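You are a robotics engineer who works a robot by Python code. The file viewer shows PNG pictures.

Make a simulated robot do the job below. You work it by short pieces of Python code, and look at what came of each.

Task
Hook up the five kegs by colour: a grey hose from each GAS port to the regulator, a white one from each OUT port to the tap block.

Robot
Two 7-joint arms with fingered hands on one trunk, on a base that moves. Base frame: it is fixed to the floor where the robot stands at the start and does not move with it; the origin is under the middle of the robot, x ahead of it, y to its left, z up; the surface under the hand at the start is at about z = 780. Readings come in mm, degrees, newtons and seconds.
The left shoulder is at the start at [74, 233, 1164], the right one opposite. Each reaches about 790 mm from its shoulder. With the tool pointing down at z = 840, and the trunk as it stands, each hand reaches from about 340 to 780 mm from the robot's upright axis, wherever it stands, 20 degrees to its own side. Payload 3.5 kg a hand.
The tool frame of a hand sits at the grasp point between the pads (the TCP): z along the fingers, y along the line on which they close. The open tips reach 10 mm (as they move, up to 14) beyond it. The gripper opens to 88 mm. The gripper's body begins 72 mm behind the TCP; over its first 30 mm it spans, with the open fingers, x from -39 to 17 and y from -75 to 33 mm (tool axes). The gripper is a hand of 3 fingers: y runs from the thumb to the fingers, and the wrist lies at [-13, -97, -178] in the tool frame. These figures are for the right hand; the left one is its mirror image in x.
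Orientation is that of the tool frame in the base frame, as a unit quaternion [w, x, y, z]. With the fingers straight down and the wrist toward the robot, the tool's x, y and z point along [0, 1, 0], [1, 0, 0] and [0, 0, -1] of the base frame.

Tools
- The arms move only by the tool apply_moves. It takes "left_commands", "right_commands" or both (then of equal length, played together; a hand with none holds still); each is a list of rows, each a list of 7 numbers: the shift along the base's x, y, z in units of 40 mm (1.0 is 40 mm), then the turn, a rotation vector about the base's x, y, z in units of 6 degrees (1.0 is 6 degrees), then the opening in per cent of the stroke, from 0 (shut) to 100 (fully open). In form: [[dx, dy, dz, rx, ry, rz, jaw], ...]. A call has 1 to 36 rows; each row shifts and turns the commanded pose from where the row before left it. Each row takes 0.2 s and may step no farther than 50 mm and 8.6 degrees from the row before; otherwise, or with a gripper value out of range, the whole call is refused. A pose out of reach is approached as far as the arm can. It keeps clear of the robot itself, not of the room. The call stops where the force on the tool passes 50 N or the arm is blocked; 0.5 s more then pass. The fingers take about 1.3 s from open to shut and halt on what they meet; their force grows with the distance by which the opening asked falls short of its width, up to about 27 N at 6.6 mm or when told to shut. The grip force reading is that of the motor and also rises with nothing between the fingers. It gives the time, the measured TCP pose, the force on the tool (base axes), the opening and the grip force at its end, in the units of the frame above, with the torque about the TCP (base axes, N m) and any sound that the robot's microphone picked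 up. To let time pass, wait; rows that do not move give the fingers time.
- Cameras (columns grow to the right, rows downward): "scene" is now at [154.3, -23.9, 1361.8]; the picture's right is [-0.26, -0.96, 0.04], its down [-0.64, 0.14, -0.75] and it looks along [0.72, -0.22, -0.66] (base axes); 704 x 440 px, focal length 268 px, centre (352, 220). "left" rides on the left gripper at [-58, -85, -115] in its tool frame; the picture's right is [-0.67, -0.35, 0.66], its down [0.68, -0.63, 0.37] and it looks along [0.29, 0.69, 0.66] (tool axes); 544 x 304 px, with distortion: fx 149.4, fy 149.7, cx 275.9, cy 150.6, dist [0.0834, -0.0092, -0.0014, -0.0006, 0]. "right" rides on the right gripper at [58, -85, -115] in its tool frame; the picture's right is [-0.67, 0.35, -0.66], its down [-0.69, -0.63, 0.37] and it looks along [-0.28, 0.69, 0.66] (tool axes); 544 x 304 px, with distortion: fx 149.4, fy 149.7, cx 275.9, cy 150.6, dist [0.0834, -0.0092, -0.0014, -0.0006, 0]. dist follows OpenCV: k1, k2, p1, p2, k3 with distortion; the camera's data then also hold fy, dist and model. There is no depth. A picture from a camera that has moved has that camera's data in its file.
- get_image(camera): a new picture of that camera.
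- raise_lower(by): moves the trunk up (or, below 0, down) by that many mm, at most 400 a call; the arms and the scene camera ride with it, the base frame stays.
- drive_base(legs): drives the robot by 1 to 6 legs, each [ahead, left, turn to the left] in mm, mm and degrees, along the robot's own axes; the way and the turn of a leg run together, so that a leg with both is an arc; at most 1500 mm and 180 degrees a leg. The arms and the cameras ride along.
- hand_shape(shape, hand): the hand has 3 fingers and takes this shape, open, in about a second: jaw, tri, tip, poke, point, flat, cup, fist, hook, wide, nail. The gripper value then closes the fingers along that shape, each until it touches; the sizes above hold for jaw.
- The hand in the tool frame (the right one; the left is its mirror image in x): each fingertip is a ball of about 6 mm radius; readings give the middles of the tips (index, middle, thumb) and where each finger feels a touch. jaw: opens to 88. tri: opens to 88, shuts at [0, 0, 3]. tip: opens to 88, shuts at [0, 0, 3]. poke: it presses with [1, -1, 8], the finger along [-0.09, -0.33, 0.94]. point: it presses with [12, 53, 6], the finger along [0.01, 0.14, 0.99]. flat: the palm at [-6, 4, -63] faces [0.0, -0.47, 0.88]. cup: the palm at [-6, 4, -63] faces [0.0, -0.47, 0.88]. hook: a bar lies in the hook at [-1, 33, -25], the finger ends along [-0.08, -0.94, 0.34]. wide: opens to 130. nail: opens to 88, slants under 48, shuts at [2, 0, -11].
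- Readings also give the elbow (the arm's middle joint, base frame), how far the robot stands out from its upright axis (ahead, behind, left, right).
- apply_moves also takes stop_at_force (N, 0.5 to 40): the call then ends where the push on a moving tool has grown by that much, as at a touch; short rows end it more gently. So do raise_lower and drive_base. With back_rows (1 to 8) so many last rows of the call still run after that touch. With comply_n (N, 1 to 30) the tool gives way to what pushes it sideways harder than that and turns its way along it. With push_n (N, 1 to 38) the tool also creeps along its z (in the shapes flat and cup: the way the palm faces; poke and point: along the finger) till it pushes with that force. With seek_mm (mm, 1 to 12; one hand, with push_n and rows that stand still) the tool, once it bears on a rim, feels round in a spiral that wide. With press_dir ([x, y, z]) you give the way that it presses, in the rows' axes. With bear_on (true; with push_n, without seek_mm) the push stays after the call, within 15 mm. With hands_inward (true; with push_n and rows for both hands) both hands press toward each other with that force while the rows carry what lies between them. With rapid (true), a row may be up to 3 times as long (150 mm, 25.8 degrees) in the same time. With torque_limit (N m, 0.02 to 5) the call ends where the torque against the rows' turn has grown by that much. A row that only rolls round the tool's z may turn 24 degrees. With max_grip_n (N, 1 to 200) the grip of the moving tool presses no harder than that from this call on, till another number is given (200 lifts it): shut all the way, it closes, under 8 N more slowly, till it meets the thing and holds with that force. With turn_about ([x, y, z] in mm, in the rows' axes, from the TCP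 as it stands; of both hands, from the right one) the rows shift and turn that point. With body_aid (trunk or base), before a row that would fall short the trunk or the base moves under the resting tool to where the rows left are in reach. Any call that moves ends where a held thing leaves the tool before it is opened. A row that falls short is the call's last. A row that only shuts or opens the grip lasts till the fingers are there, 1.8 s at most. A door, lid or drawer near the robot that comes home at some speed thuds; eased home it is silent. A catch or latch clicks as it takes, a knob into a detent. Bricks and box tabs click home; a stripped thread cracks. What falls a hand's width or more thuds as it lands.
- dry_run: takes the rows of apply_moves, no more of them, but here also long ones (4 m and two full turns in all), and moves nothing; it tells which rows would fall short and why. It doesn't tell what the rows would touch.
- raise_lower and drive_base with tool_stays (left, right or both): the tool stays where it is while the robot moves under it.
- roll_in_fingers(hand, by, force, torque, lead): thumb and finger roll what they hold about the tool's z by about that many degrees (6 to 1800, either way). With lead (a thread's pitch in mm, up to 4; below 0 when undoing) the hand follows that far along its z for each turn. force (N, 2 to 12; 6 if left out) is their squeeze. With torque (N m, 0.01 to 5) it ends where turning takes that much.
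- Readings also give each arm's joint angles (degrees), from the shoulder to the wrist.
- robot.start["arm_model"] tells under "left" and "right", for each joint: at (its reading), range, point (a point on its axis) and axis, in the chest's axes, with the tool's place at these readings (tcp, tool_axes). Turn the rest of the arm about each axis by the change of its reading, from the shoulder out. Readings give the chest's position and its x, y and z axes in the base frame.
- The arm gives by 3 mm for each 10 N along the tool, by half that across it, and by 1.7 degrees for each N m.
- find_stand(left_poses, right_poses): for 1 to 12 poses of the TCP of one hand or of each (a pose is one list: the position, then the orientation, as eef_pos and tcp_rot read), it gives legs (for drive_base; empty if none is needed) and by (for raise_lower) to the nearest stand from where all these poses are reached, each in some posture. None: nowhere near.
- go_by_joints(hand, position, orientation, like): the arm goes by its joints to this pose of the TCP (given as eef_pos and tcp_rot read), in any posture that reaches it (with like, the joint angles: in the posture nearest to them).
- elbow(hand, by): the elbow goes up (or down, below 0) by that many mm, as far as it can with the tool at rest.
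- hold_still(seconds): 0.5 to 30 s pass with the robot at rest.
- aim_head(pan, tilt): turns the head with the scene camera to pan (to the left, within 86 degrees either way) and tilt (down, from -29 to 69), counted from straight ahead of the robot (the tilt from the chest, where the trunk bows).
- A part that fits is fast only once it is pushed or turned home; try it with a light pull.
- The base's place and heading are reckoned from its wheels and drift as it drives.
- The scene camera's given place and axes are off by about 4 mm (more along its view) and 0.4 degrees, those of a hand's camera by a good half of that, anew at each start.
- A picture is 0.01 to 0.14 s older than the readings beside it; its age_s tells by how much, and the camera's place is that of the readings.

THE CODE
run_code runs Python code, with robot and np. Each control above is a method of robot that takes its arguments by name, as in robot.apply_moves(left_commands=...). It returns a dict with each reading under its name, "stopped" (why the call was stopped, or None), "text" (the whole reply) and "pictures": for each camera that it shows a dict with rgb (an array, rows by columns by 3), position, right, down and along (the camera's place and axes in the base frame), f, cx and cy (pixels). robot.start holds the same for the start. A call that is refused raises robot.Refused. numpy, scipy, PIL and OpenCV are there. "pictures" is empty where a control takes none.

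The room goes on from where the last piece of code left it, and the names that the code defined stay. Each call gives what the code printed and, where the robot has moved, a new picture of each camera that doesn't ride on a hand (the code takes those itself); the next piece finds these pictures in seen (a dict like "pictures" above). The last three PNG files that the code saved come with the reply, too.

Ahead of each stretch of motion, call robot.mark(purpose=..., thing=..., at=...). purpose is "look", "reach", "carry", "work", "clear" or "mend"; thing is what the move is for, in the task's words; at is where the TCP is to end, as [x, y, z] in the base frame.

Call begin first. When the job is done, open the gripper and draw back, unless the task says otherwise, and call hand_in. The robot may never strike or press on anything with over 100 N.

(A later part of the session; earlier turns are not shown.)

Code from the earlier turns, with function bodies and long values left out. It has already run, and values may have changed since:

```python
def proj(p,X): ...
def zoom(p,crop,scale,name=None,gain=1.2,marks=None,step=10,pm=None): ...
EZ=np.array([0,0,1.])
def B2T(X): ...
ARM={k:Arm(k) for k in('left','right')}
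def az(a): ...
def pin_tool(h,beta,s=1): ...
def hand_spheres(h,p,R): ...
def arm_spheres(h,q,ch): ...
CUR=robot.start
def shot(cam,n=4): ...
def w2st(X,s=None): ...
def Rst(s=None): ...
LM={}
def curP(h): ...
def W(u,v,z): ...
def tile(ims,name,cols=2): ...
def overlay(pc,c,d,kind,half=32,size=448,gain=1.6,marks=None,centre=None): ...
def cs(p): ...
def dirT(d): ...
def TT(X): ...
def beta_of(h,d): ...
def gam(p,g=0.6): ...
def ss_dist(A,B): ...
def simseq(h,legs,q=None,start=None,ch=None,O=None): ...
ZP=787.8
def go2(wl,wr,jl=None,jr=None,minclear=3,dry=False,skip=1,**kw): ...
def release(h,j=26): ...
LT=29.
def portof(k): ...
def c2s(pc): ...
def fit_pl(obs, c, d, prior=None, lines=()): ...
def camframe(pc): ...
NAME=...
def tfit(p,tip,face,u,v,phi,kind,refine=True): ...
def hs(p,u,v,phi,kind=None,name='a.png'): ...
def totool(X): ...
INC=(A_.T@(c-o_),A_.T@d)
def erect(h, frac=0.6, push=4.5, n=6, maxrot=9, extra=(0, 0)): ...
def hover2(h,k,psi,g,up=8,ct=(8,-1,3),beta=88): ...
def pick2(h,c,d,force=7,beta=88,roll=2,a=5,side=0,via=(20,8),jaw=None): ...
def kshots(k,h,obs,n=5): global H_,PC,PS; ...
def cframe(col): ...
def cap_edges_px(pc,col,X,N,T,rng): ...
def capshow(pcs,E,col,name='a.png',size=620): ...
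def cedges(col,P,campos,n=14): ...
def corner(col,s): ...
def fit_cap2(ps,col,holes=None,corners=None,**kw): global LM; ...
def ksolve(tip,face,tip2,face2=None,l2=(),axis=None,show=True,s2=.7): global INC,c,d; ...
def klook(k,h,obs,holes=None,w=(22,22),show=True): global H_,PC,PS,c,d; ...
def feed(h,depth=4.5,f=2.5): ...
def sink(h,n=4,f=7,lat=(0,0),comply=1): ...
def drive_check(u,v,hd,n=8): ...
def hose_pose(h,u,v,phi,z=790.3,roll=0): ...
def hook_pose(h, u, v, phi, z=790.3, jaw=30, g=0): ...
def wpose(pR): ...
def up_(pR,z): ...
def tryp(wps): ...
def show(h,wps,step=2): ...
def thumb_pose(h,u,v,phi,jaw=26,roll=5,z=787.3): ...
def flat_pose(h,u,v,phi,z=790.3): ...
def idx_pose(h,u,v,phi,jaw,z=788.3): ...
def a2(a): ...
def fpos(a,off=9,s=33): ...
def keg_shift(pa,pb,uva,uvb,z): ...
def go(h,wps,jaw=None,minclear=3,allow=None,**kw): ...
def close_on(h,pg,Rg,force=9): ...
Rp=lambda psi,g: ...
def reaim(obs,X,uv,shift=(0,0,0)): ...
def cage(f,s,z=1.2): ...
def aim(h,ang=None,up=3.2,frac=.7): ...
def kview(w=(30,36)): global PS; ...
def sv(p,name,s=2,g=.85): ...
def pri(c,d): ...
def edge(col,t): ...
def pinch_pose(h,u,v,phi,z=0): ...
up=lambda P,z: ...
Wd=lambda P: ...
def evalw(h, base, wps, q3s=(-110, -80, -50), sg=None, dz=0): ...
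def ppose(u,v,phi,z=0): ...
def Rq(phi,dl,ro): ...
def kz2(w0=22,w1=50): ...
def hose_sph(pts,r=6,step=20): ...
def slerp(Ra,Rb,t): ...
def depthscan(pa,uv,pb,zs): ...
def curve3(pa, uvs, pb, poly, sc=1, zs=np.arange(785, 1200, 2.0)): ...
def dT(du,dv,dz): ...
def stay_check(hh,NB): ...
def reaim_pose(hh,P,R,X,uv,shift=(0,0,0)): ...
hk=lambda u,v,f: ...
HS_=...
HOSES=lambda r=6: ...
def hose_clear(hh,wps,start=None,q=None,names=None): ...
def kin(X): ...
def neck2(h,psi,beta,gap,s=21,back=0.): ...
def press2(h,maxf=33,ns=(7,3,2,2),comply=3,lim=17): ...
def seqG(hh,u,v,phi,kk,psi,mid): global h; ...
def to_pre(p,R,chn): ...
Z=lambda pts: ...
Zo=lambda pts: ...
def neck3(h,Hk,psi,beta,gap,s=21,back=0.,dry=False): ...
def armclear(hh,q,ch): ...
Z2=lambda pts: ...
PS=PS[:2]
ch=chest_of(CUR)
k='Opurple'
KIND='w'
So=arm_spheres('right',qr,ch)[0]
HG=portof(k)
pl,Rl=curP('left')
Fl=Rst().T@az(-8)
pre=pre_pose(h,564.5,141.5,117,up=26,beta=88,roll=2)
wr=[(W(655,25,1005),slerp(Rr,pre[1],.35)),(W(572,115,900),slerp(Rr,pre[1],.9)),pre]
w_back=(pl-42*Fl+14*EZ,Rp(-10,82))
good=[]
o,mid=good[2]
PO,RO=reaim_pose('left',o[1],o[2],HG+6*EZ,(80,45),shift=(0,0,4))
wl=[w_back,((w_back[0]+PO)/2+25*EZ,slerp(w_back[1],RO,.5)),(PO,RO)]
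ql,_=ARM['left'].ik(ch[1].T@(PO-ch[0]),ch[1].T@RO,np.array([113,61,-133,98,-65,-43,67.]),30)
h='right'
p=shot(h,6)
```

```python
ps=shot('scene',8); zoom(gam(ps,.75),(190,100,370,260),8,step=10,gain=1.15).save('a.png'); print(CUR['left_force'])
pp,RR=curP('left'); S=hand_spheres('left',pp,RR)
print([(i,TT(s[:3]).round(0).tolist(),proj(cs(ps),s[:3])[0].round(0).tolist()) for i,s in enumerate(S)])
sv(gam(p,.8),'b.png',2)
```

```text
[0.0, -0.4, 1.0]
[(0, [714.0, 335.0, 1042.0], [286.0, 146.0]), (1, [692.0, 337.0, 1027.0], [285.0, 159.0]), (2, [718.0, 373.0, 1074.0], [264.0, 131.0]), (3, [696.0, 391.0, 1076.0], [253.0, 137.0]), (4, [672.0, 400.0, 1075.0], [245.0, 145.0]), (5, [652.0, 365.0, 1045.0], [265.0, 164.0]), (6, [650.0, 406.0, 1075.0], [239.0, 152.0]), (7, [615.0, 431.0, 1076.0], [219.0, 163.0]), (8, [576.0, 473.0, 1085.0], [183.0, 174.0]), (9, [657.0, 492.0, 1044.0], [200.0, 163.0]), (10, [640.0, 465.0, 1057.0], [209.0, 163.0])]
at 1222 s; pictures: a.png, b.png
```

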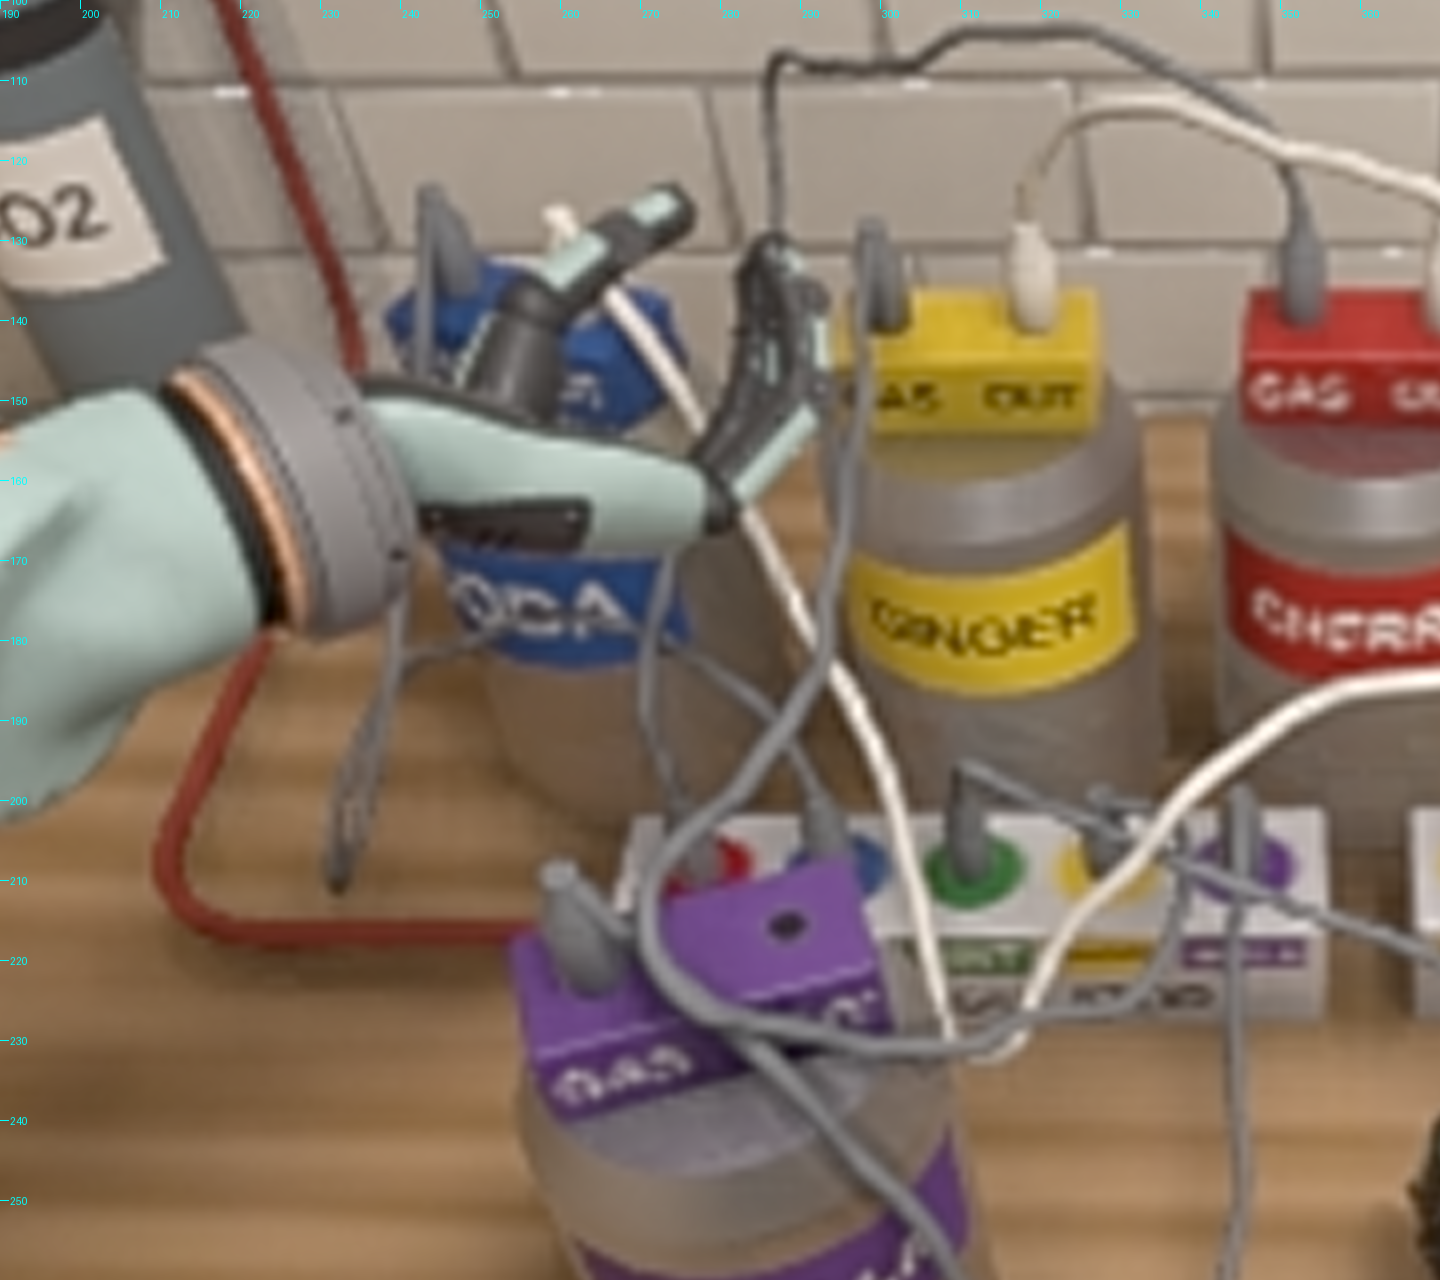

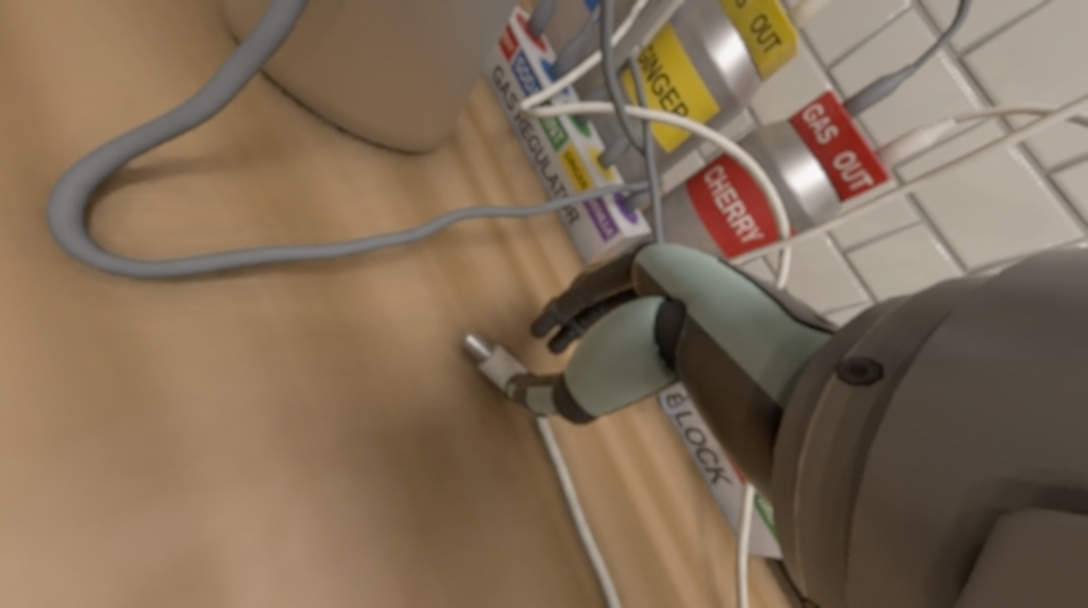

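```python
pL=shot('left',6); Z3=lambda pts:[(190+x/8,100+y/8) for x,y in pts]
XG=curve3(cs(ps),Z3([(862,350),(848,480),(825,640),(780,745),(720,810),(670,860),(648,920),(665,980),(720,1020)]),cs(pL),[(690,243),(560,205),(420,168),(280,138),(130,115),(0,97)],sc=2,zs=np.arange(900,1060,1.))
print()
XH=curve3(cs(ps),Z3([(1180,880),(1165,950),(1120,1000),(1030,1022),(960,1045),(880,1045),(800,1035)]),cs(pL),[(500,105),(440,78),(350,58),(265,55),(200,70),(100,100),(0,125)],sc=2,zs=np.arange(850,1060,1.))
zoom(gam(pL,.7),(0,0,200,120),8,step=10,gain=1.2).save('a.png')
```

```text
(297.75, 143.75) [804. 331. 987.] 0.4
(296.0, 160.0) [744. 328. 984.] 0.3
(293.125, 180.0) [677. 326. 982.] 0.3
(287.5, 193.125) [631. 331. 987.] 0.6
(280.0, 201.25) [602. 340. 994.] 0.2
(273.75, 207.5) [ 579.  346. 1001.] 0.2
(271.0, 215.0) [570. 352. 990.] 47.5
(273.125, 222.5) [560. 349. 980.] 86.0
(280.0, 227.5) [552. 336. 975.] 76.3

(337.5, 210.0) [683. 236. 878.] 0.1
(335.625, 218.75) [649. 239. 884.] 0.1
(330.0, 225.0) [619. 250. 898.] 0.1
(318.75, 227.75) [587. 270. 929.] 0.1
(310.0, 230.625) [540. 278. 979.] 0.2
(300.0, 230.625) [535. 295. 986.] 17.4
(290.0, 229.375) [542. 314. 981.] 48.4
at 1222 s; pictures: a.png
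```

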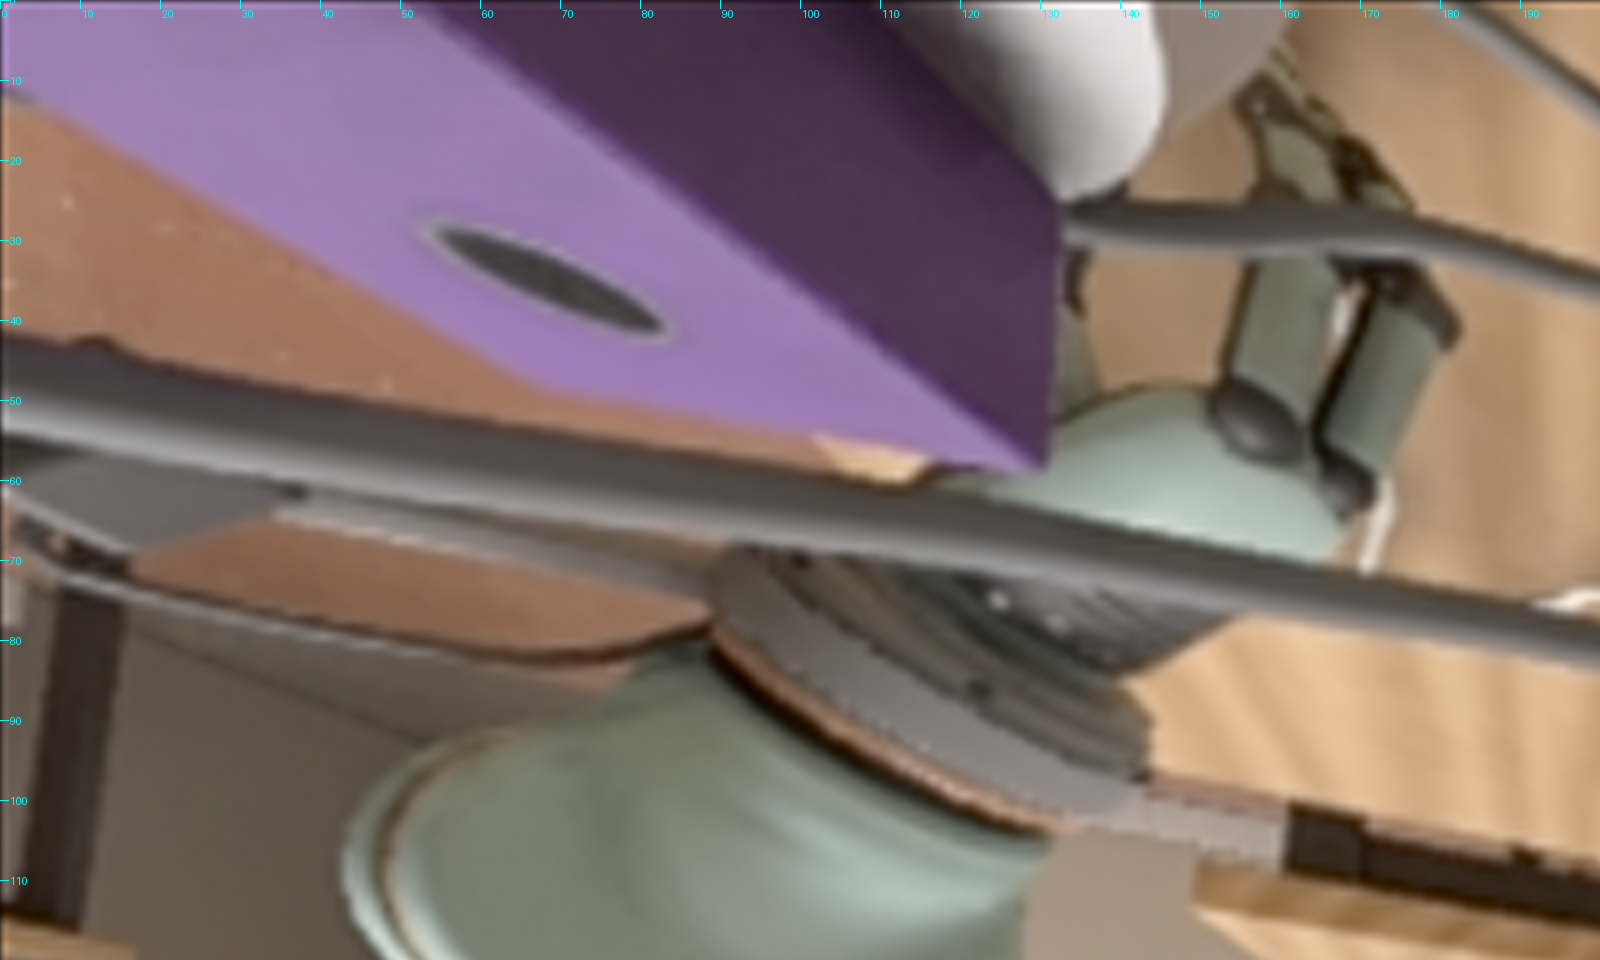

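```python
HS_['G2']=[(838,327,1012)]+[tuple(x) for x in XG[:6]]+[(558,342,1000),(546,325,992),(548,300,975)]+[tuple(x) for x in XH[3::-1]]+[(733,265,866)]
h='right'; c,d=tfit(p,(233.2,169.7),(244.2,178.3),564.5,141.5,117,'w',refine=False)
overlay(gam(cs(p),.8),c,d,'w',size=700,gain=1.3,half=30).save('a.png')
```

```text
res [-0.3 -0.2  0.4  0.2]
[565.3 140.  787.8] (119.1, 0.0)
at 1222 s; pictures: a.png
```

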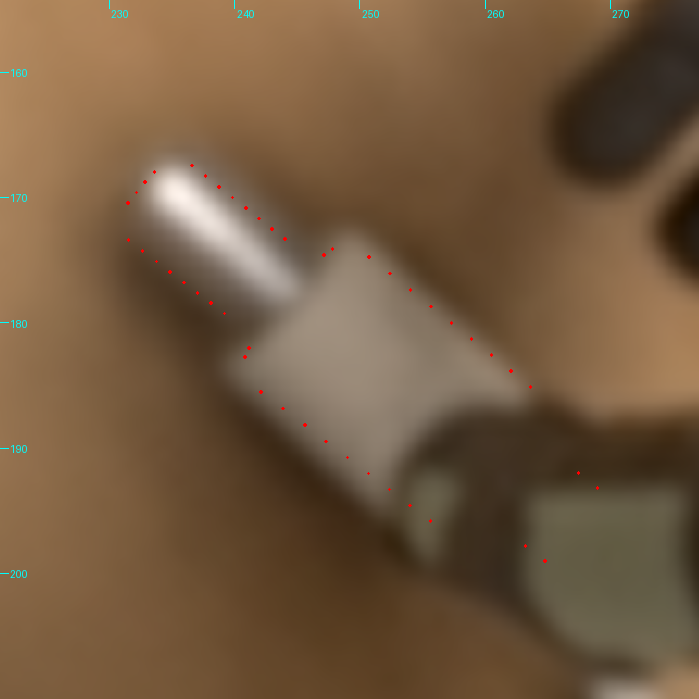

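```python
d=Rst().T@az(118); c=W(565,140.5,ZP)
pg,Rg=pick2(h,c,d,a=5.5,via=(15,7),force=9)
ft=np.array(CUR[h+'_fingertips']); print(ft[0,1]-ft[2,1],ft[1,1]-ft[2,1])
p=shot(h,6); hs(p,565,140.5,118)
psi=22; hv=hover2(h,k,psi,82,ct=(4.5,-1,3),up=9)
wc=[(W(560,134,845),Rq(117,5,15)),(W(545,145,940),Rq(116,15,45)),(W(540,220,1040),Rq(114,45,68)),(hv[0]+dT(-8,-14,26),Rq(112,74,77)),hv]
simseq(h,[('carry',wc),('press',[(hv[0]-26*EZ,Rp(psi,87))])]); hose_clear(h,wc)
```

```text
t 1222.7 stop=None | T [567.  137.9 798.3] F [0.5 0.2 0. ] w 21.8 gf 0.0 q [  96   41 -119  108   32  -44  118] || right joints allow a turn about the tool's z of: [60.0, -290.0]
t 1224.3 stop=stopped in row 6 (right hand): the force on the tool changed by as much as was asked; the commanded pose now lies on the row's line, as far along as the tool got | T [567.5 139.2 790.6] F [ 0.5 -0.4  0.4] w 22.5 gf 0.1 q [  95   41 -118  107   31  -45  118] || right joints allow a turn about the tool's z of: [70.0, -280.0] ; stopped in row 6 (right hand): the force on the tool changed by as much as was asked; the commanded pose now lies on the row's line, as far along as the tool got
off [0.44 1.66 0.13]
t 1225.9 stop=None | T [565.  137.9 791.4] F [0.3 0.  3.7] w 10.0 gf 9.0 q [  95   41 -118  107   31  -45  118] || left_mean force: [0.19, 0.41, 0.01] ; right_mean force: [-0.73, -0.06, 2.77] ; right_touch: [[4.3, 7.2, 3.2], [-8.0, 6.0, 2.5], [1.3, -9.8, 5.5]] ; right joints allow a turn about the tool's z of: [70.0, -280.0]
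off [-2.08  0.41  0.93] [[5.2, 10.2, 2.6], [-10.2, 10.1, 3.5], [1.0, -12.5, 1.6]]
22.7 22.6
carry 20 {'qend': array([ 128.,   18., -133.,  110.,  -13.,  -71.,  101.]), 'err': 0.0, 'marg': 10, 'clear': (15, 'post1', 0)}
press 3 {'qend': array([ 121.,   15., -134.,  107.,  -13.,  -79.,   98.]), 'err': 0.0, 'marg': 13, 'clear': (4, 'purple', 1)}
right {'W4': (110, 1), 'G1': (8, 20), 'G4': (210, 20), 'G5': (202, 20), 'W5': (119, 0), 'W3': (221, 0), 'W2': (191, 0), 'G3': (40, 0), 'W1': (152, 0), 'G2': (2, 20)}
at 1226 s; pictures: scene, a.png
```

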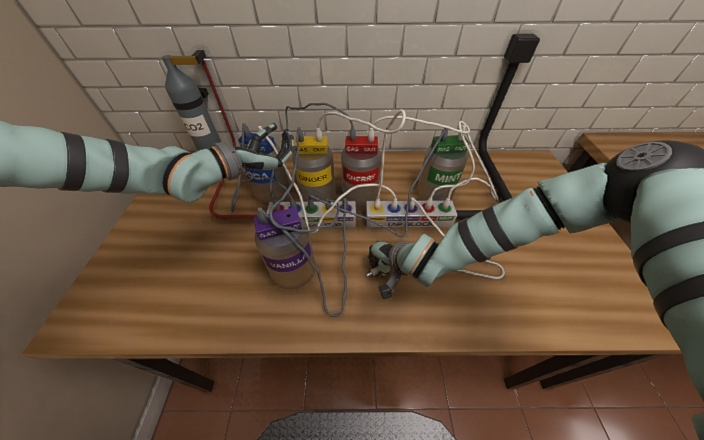

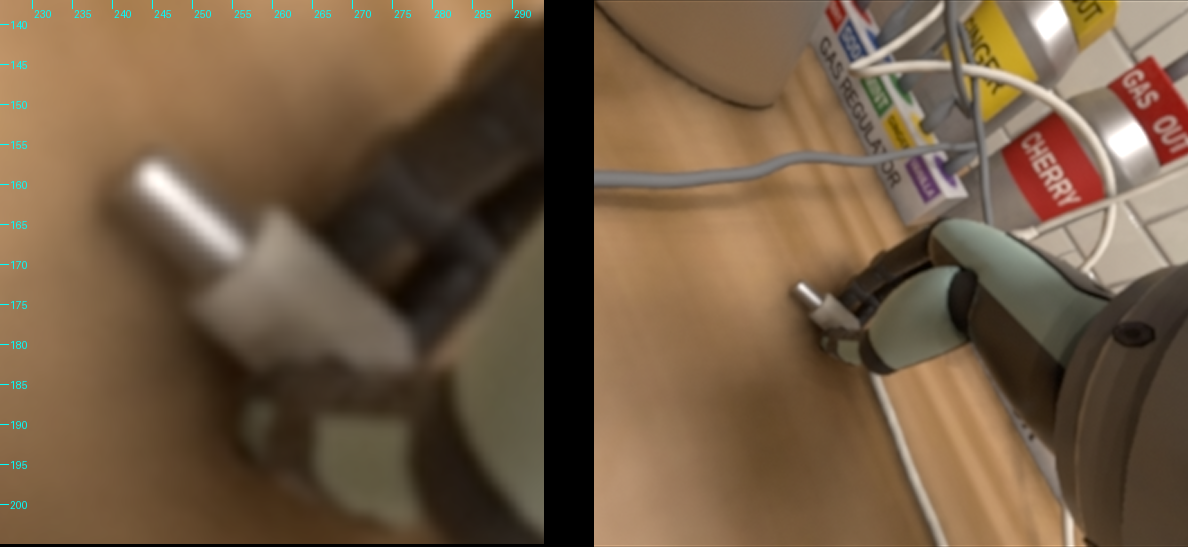

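```python
robot.mark(purpose='carry',thing='white hose plug to the OUT port of the vanilla keg',at=[float(x) for x in hv[0]])
go(h,wc,vmax=26,max_grip_n=13)
print(CUR[h+'_fingertips'])
kshots(k,h,'left',5); sv(PS[0],'b.png',2); sv(PS[1],'c.png',2); PS=PS[:2]; kz2(50,62)
```

```text
t 1230.4 stop=None | T [ 584.1  326.4 1016.3] F [ 0.2  0.2 -0.5] w 8.3 gf 12.8 q [ 126   21 -129  112  -13  -69   94] || right_touch: [[3.5, 7.1, 2.8], [-7.2, 7.0, 3.1], [0.3, -8.2, 3.2]] ; right joints allow a turn about the tool's z of: [150.0, -20.0]
[[4.2, 10.1, 4.0], [-9.1, 10.3, 3.0], [1.0, -12.5, 1.6]]
at 1230 s; pictures: scene, b.png, c.png, a.png
```

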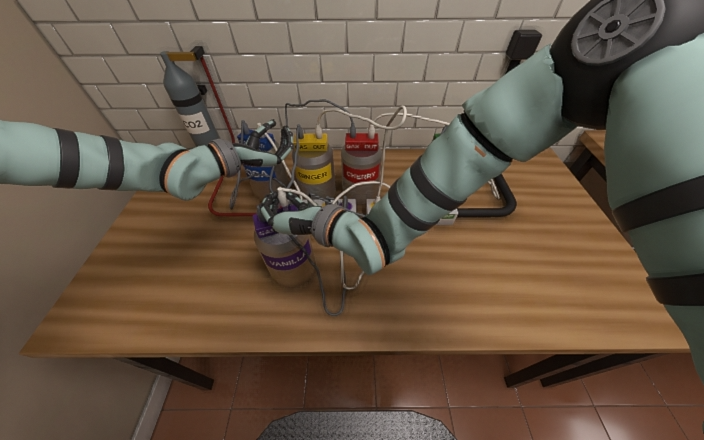

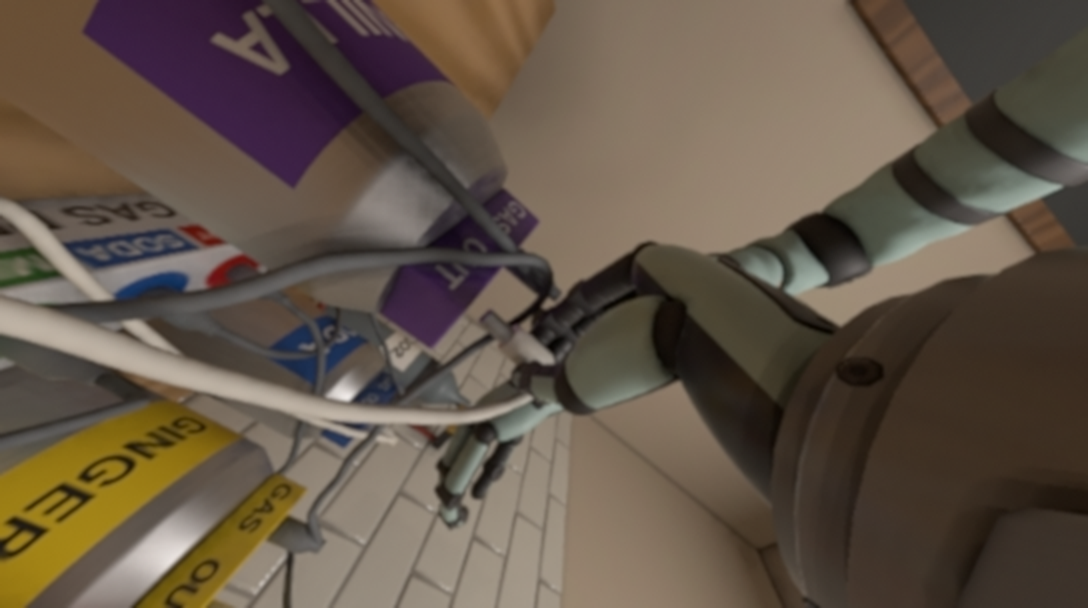

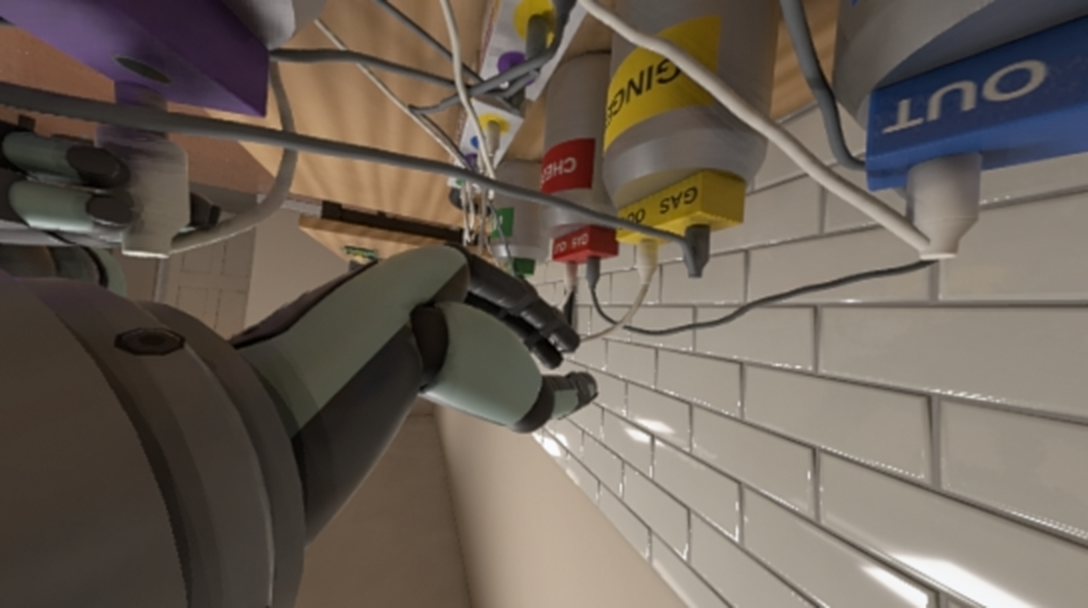

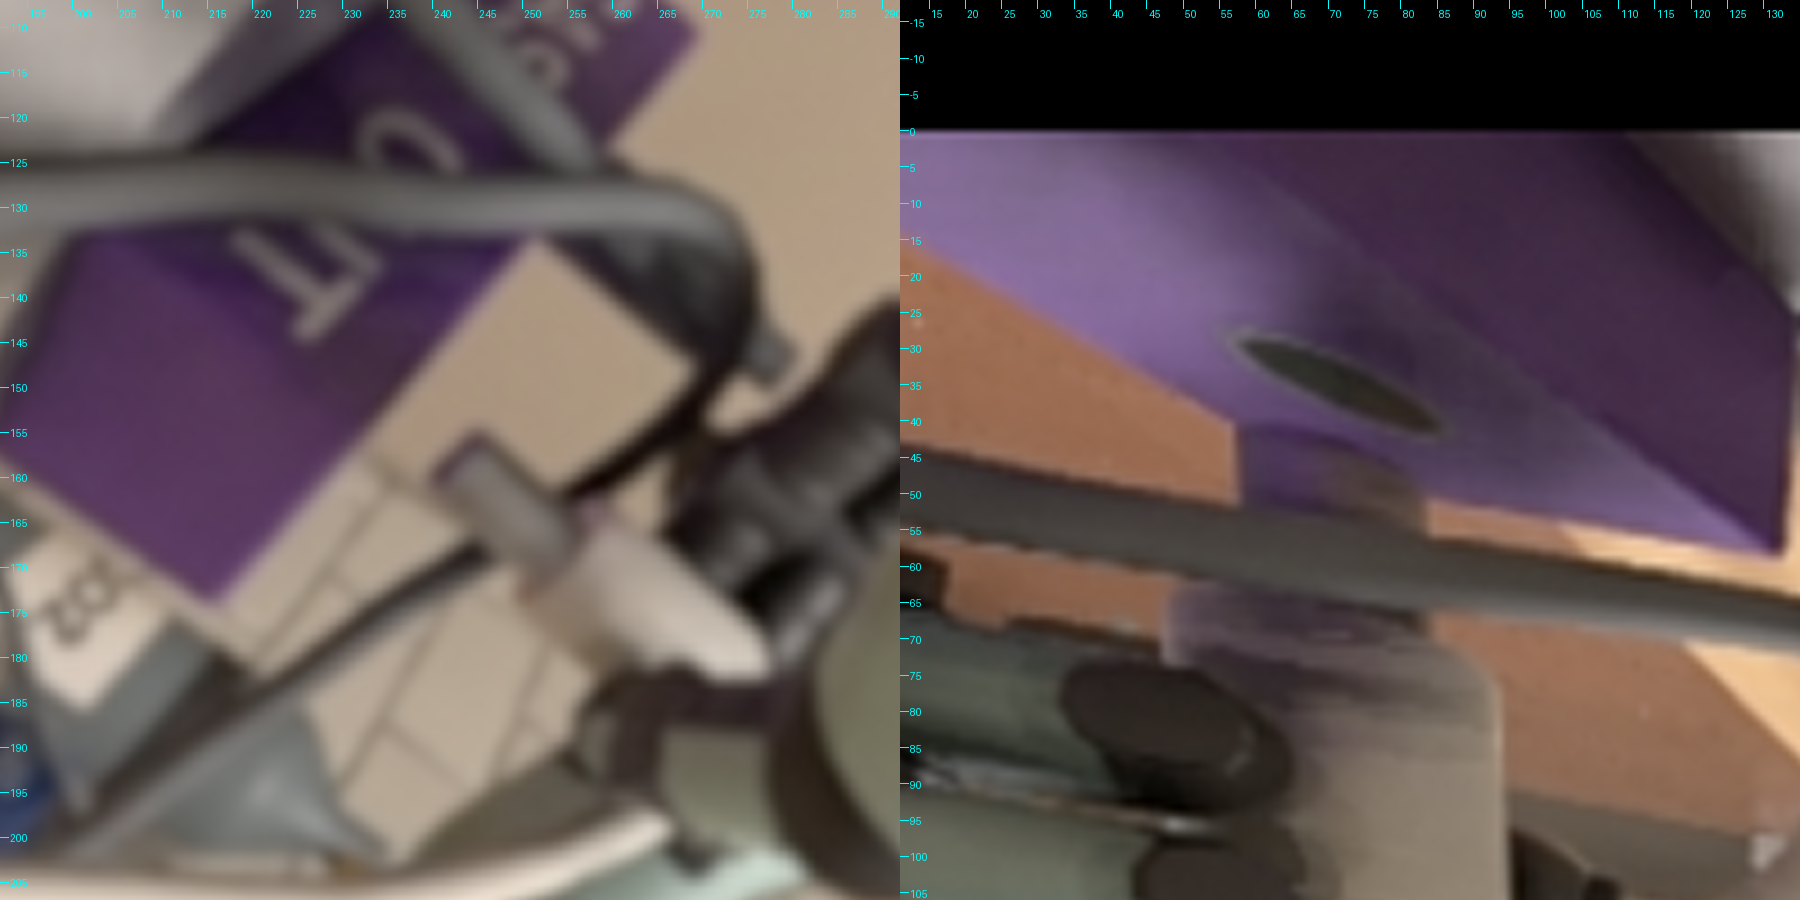

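```python
pcs,E=fit_cap2(PS,'purple',holes={1:{'Opurple':(71.2,35.2)}},corners={0:{'FL':(270,110.5),'BR':(215.5,174.7)},1:{'BR':(132.7,58.7)}})
PC=[c2s(p) for p in pcs]; H_=w2st(LM[k]); pp,RR=curP(h); c=pp+RR@np.array([4.5,-1,3]); d=RR@pin_tool(h,88)
ksolve((243,157.7),(254.3,168),(70.2,46),face2=(70.5,70.5),l2=[(73.5,126)],s2=1.1)
print([[proj(p,X)[0].round(1) for X in [H_]+[w2st(corner('purple',s)) for s in((-1,1),(-1,-1),(1,-1))]] for p in PC],(RR.T@(kin(c)-pp)).round(1))
```

```text
right 12 shift [-0.3  0.9 -1. ] [0.07 0.06 0.01]
left 15 shift [-0.5 -3.1 -3.9] [-0.02 -0.13 -0.05]
[40.97 19.22 30.   -1.07 -0.16]
res [-0.3  1.  -0.1  0.3 -0.9 -0.6  0.2 -0.2  0.1] tip sd [1.2 2.  0.5]
beta 95 dir [-0.17 -0.17 -0.97] tip-hole [1.8 4.4 8.4]
[[array([235.3, 153.4]), array([269.9, 110.6]), array([232.3, 154.9]), array([215.5, 174.6])], [array([71.3, 35.2]), array([-10000., -10000.]), array([69. , 47.8]), array([132.6,  58.9])]] [4.6 3.6 7.9]
at 1230 s; pictures: a.png
```

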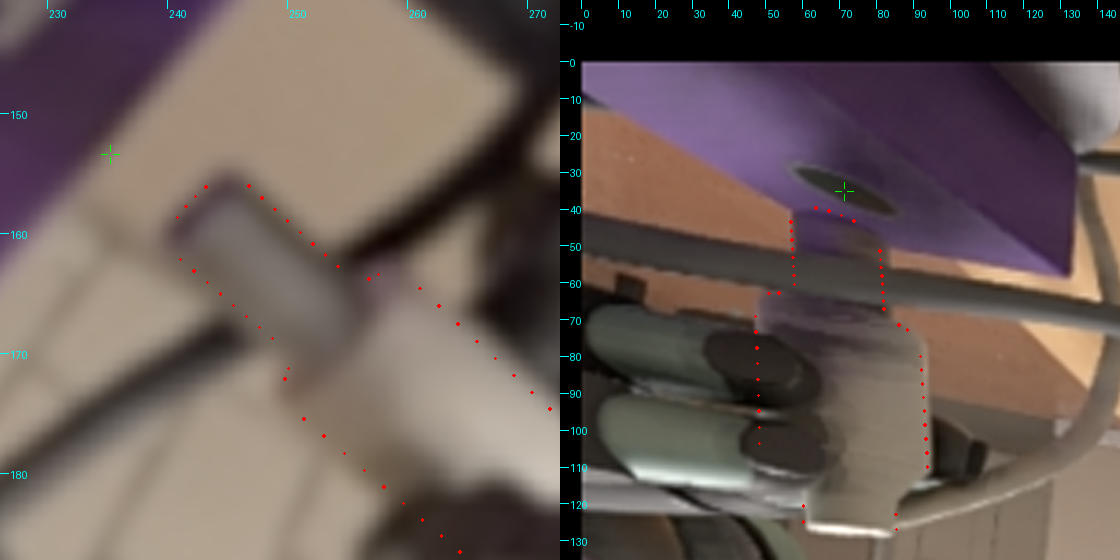

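```python
def ksolve2(tip,face,tip2,face2=None,l2=(),s2=1.,yz=(-1.1,3.3),beta=89):
    global c,d,INC
    pp,RR=curP(h)
    def prior(cc,dd):
        a=RR.T@(kin(cc-5*dd)-pp); b=RR.T@(kin(cc+dd)-kin(cc)); return [(a[1]-yz[0])/.8,(a[2]-yz[1])/1.2,b[1]/.05,(b[2]-np.cos(np.radians(beta)))/.08]
    obs=[(PC[0],LT,tip,.4),(PC[0],13,face,.5),(PC[1],LT,tip2,s2)]+([(PC[1],13,face2,s2*1.3)] if face2 else [])
    c,d=fit_pl(obs,c,d,prior=prior,lines=[(PC[1],uv,s2) for uv in l2])
    print('beta %.0f'%beta_of(h,d),'dir',B2T(d).round(2),'tip-hole',B2T(c+LT*d-H_).round(1),'in hand',(RR.T@(kin(c)-pp)).round(1)); o_,A_=camframe(PC[0]); INC=(A_.T@(c-o_),A_.T@d)
    tile([overlay(gam(p,.8),c,d,KIND,size=660,marks=[H_],centre=c+16*d,gain=1.2,half=26) for p in PC[:2]],'a.png',2)
ksolve2((243,157.7),(254.3,168),(70.2,46),face2=(70.5,70.5),l2=[(73.5,126)],s2=1.1)
```

```text
res [-1.3  0.3  0.1  1.5 -1.4 -0.7  0.1  0.8  0.2] tip sd [0.9 1.5 0.3]
beta 89 dir [-0.11 -0.03 -0.99] tip-hole [0.9 3.  7.8] in hand [ 5.1 -0.4  3.4]
at 1230 s; pictures: a.png
```

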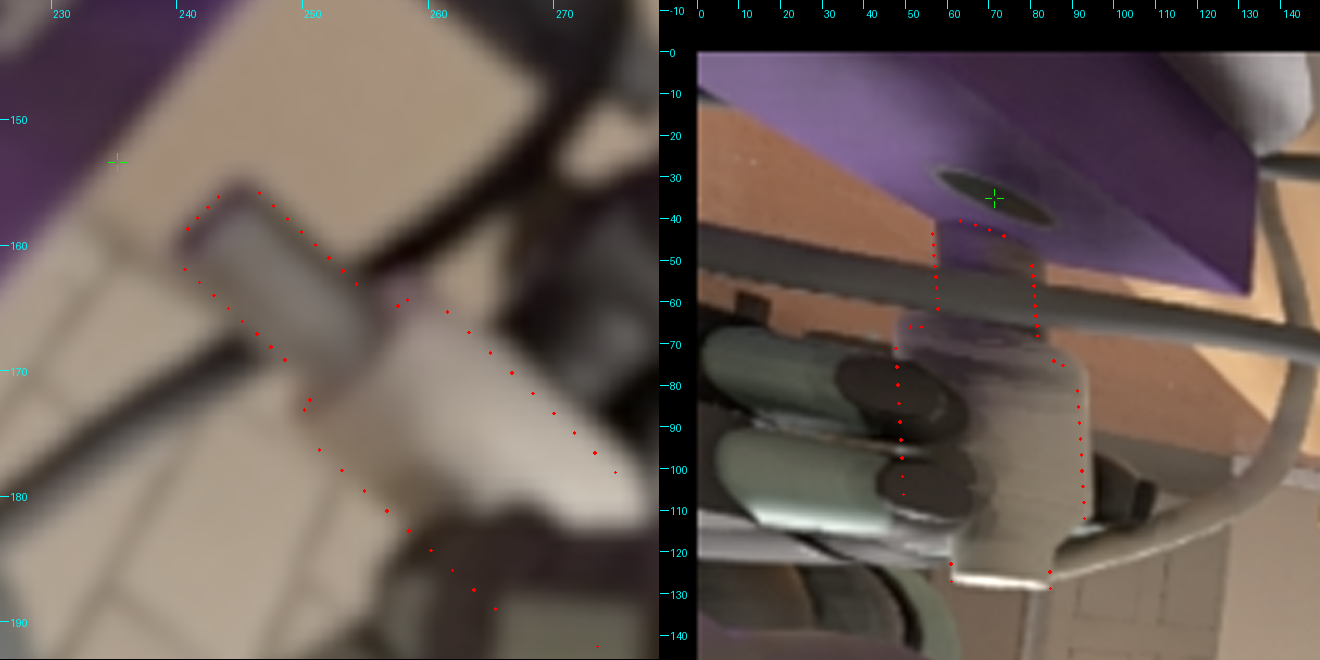

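```python
robot.mark(purpose='work',thing='put the plug into the port '+NAME[k],at=[float(x) for x in portof(k)+np.array([0,0,25])])
aim(h,4.5,up=2.8)
kshots(k,h,'left',6); PS=PS[:2]; kz2(44,45)
```

```text
t 1231.6 stop=None | T [ 580.6  323.4 1008.9] F [0.4 0.5 0.1] w 8.3 gf 13.2 q [ 123   21 -129  112  -13  -75   92] || right_touch: [[3.7, 6.9, 3.2], [-6.1, 7.0, 3.9], [0.4, -8.0, 3.6]] ; right joints allow a turn about the tool's z of: [150.0, -20.0]
at 1232 s; pictures: scene, a.png
```

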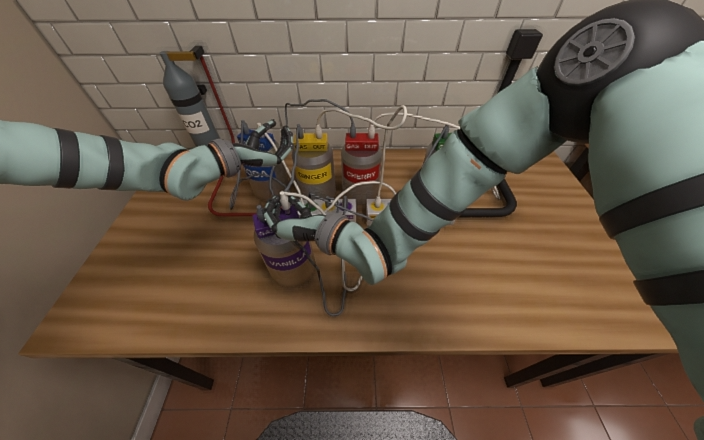

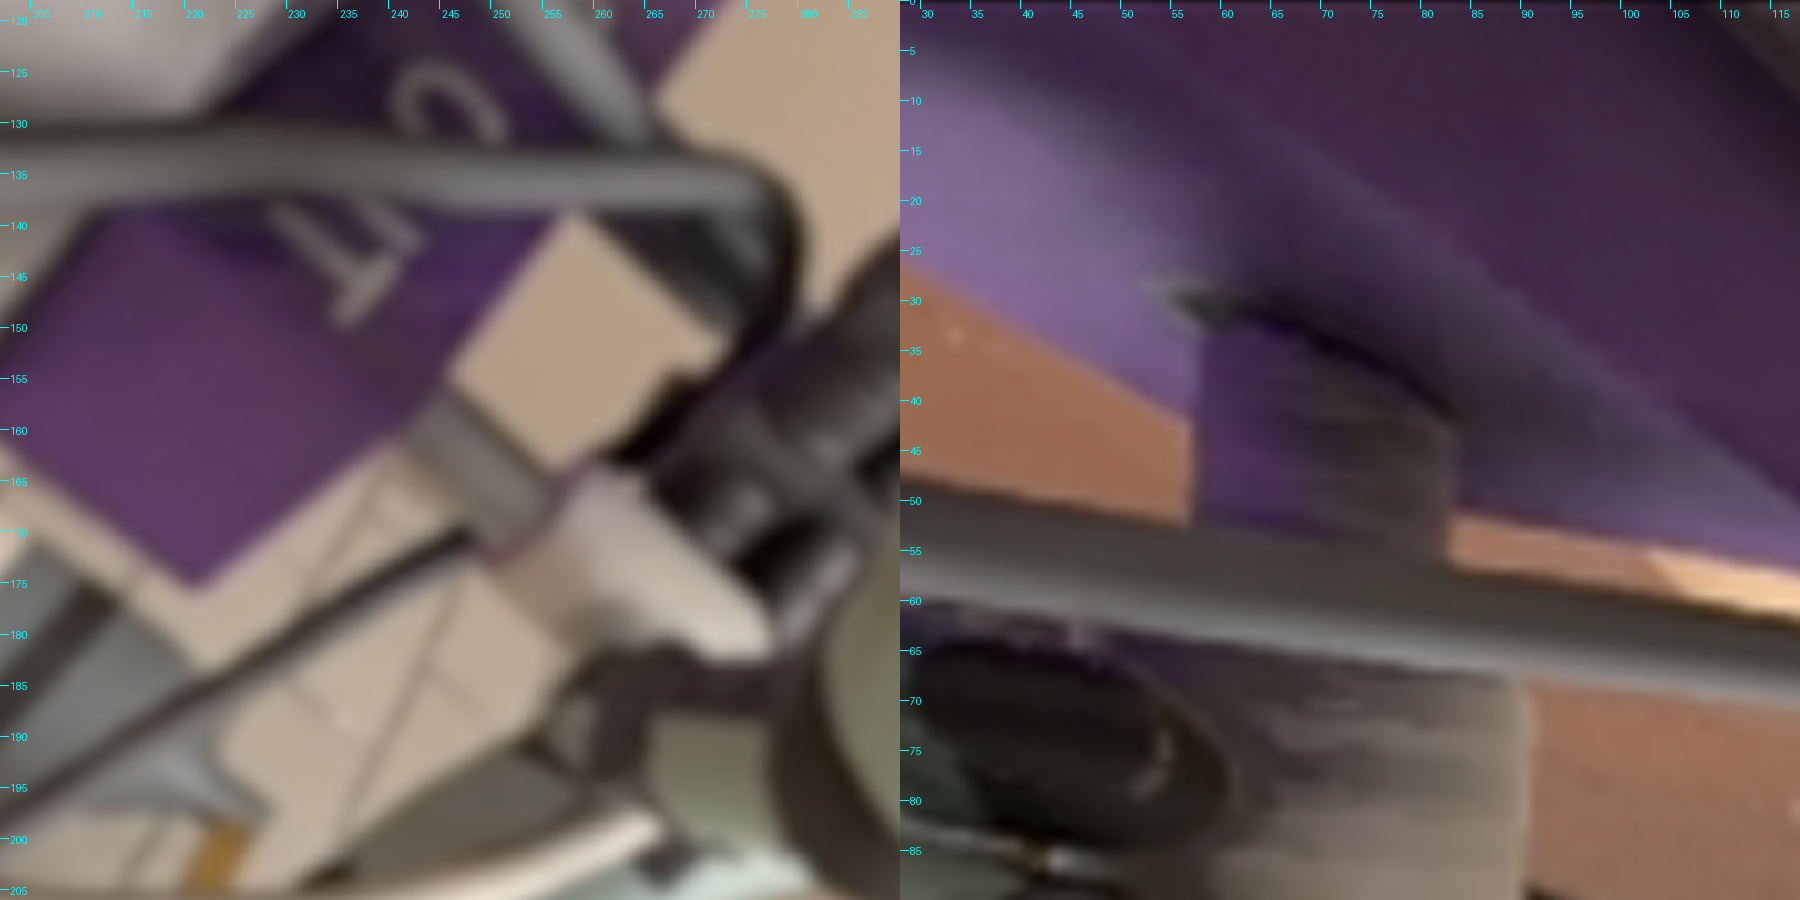

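```python
zoom(gam(cs(PS[1]),.6),(100,30,150,80),10,step=5,gain=1.3).save('b.png')
pcs,E=fit_cap2(PS,'purple',holes={1:{'Opurple':(68.9,35.2)}},corners={0:{'BR':(221.3,176.3)},1:{'BR':(130.7,58.7)}})
PC=[c2s(p) for p in pcs]; H_=w2st(LM[k]); o_,A_=camframe(PC[0]); c=o_+A_@INC[0]; d=A_@INC[1]
ksolve2((243,157.7),(254.3,168),(70.5,38),l2=[(70,52)],s2=1.1)
```

```text
right 12 shift [ 1.5  1.3 -1.3] [ 0.    0.03 -0.02]
left 14 shift [ 0.  -3.9 -3.6] [ 0.08 -0.08 -0.04]
[40.97 19.22 30.   -1.07 -0.16]
res [-1.   0.6 -0.2  1.7 -0.9 -0.7  0.6] tip sd [0.9 1.5 0.4]
beta 89 dir [-0.05 -0.01 -1.  ] tip-hole [0.8 1.1 1.7] in hand [ 3.7 -0.3  2.9]
at 1232 s; pictures: b.png, a.png
```

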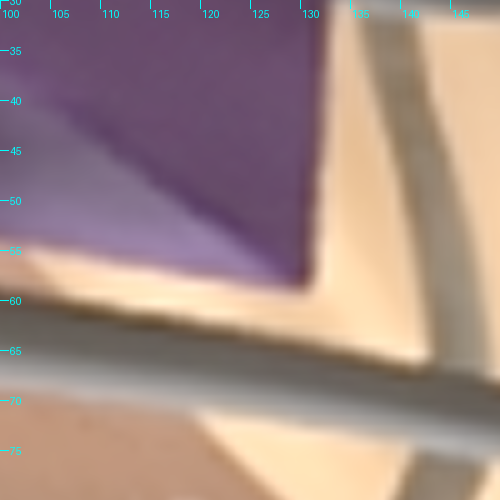

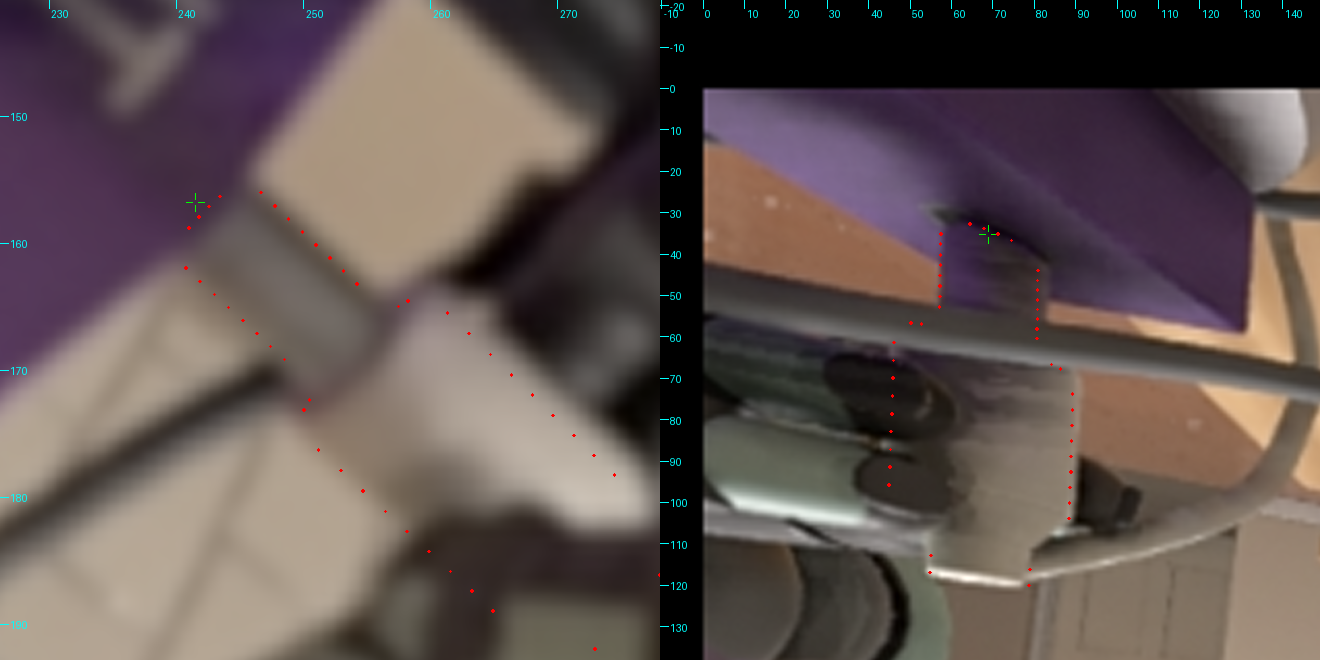

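```python
c=c-dT(0,.4,0)
feed(h); kview((28,40))
```

```text
stopped [-1.  -1.3 -5.8] depth by kinematics 4.1 [-1.3  0.4  2. ] [[4.2, 10.1, 4.0], [-9.1, 10.3, 3.0], [-0.3, -11.1, 2.0]] []
at 1234 s; pictures: scene, a.png
```

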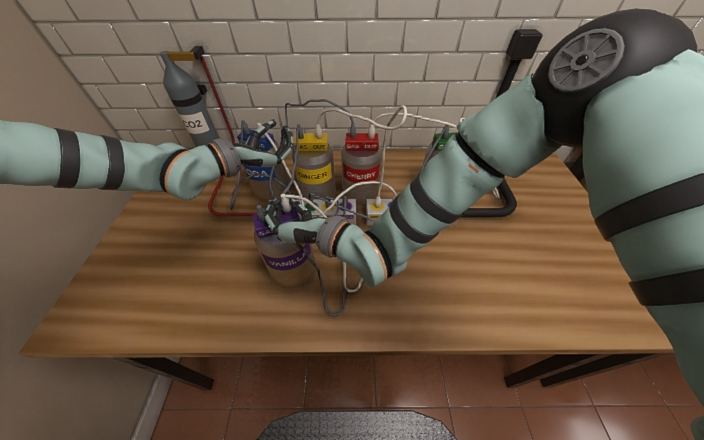

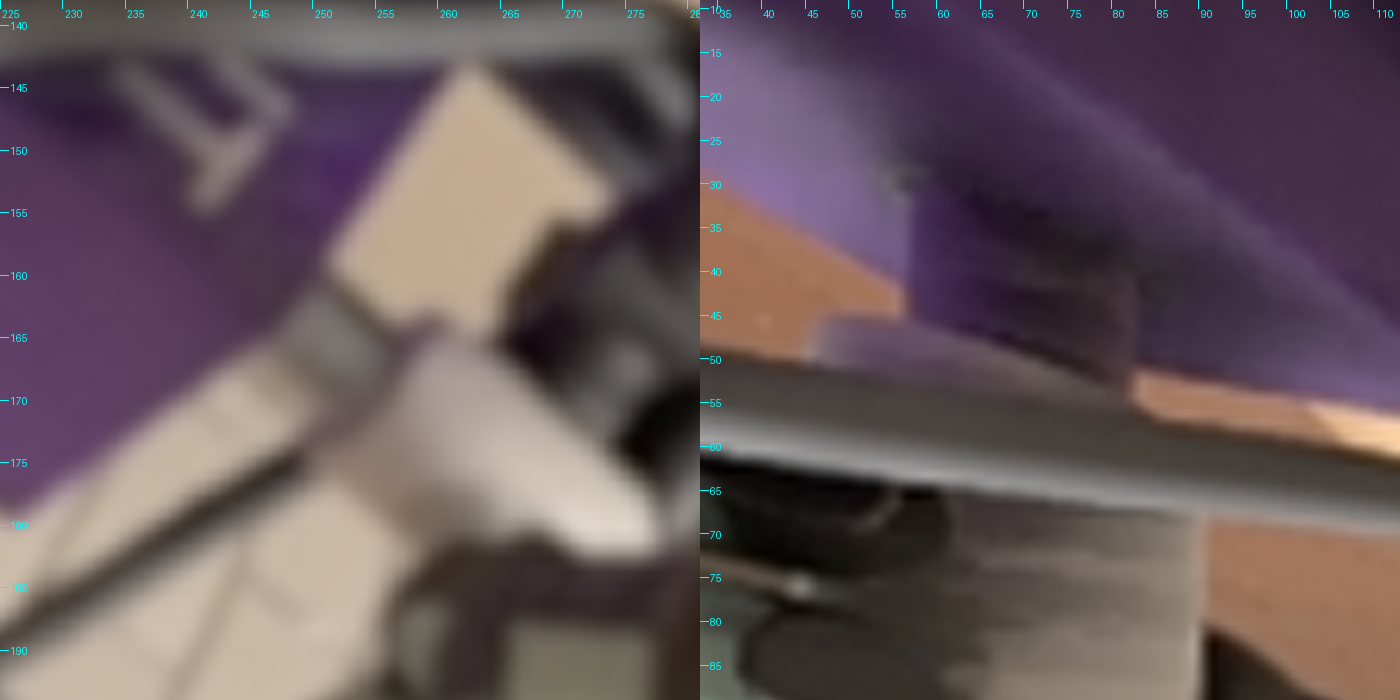

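```python
erect(h,frac=.3,push=4); sink(h,n=4); kview((28,45)); pp,RR=curP(h); print(TT(pp),CUR[h+'_fingertips'])
Hk=pp+RR@np.array([0,-.5,3.]); Hk[2]=974.0; print(TT(Hk))
```

```text
None asked [-1.5 -0.2 -0. ] got [-1.2 -0.1 -1.1] [-0.7  0.2  2. ] [[4.2, 10.1, 4.0], [-9.1, 10.3, 3.0], [-0.3, -11.1, 2.0]] []
free [ 0.3  0.3 -3.5] [-0.   0.4  4.3] [[5.1, 10.3, 4.3], [-9.1, 10.3, 3.0], [0.0, -11.6, 3.0]] []
[578.6 322.2 998.5] [[5.1, 10.3, 4.3], [-9.1, 10.3, 3.0], [0.0, -11.6, 3.0]]
[581.6 322.9 974. ]
at 1236 s; pictures: scene, a.png
```

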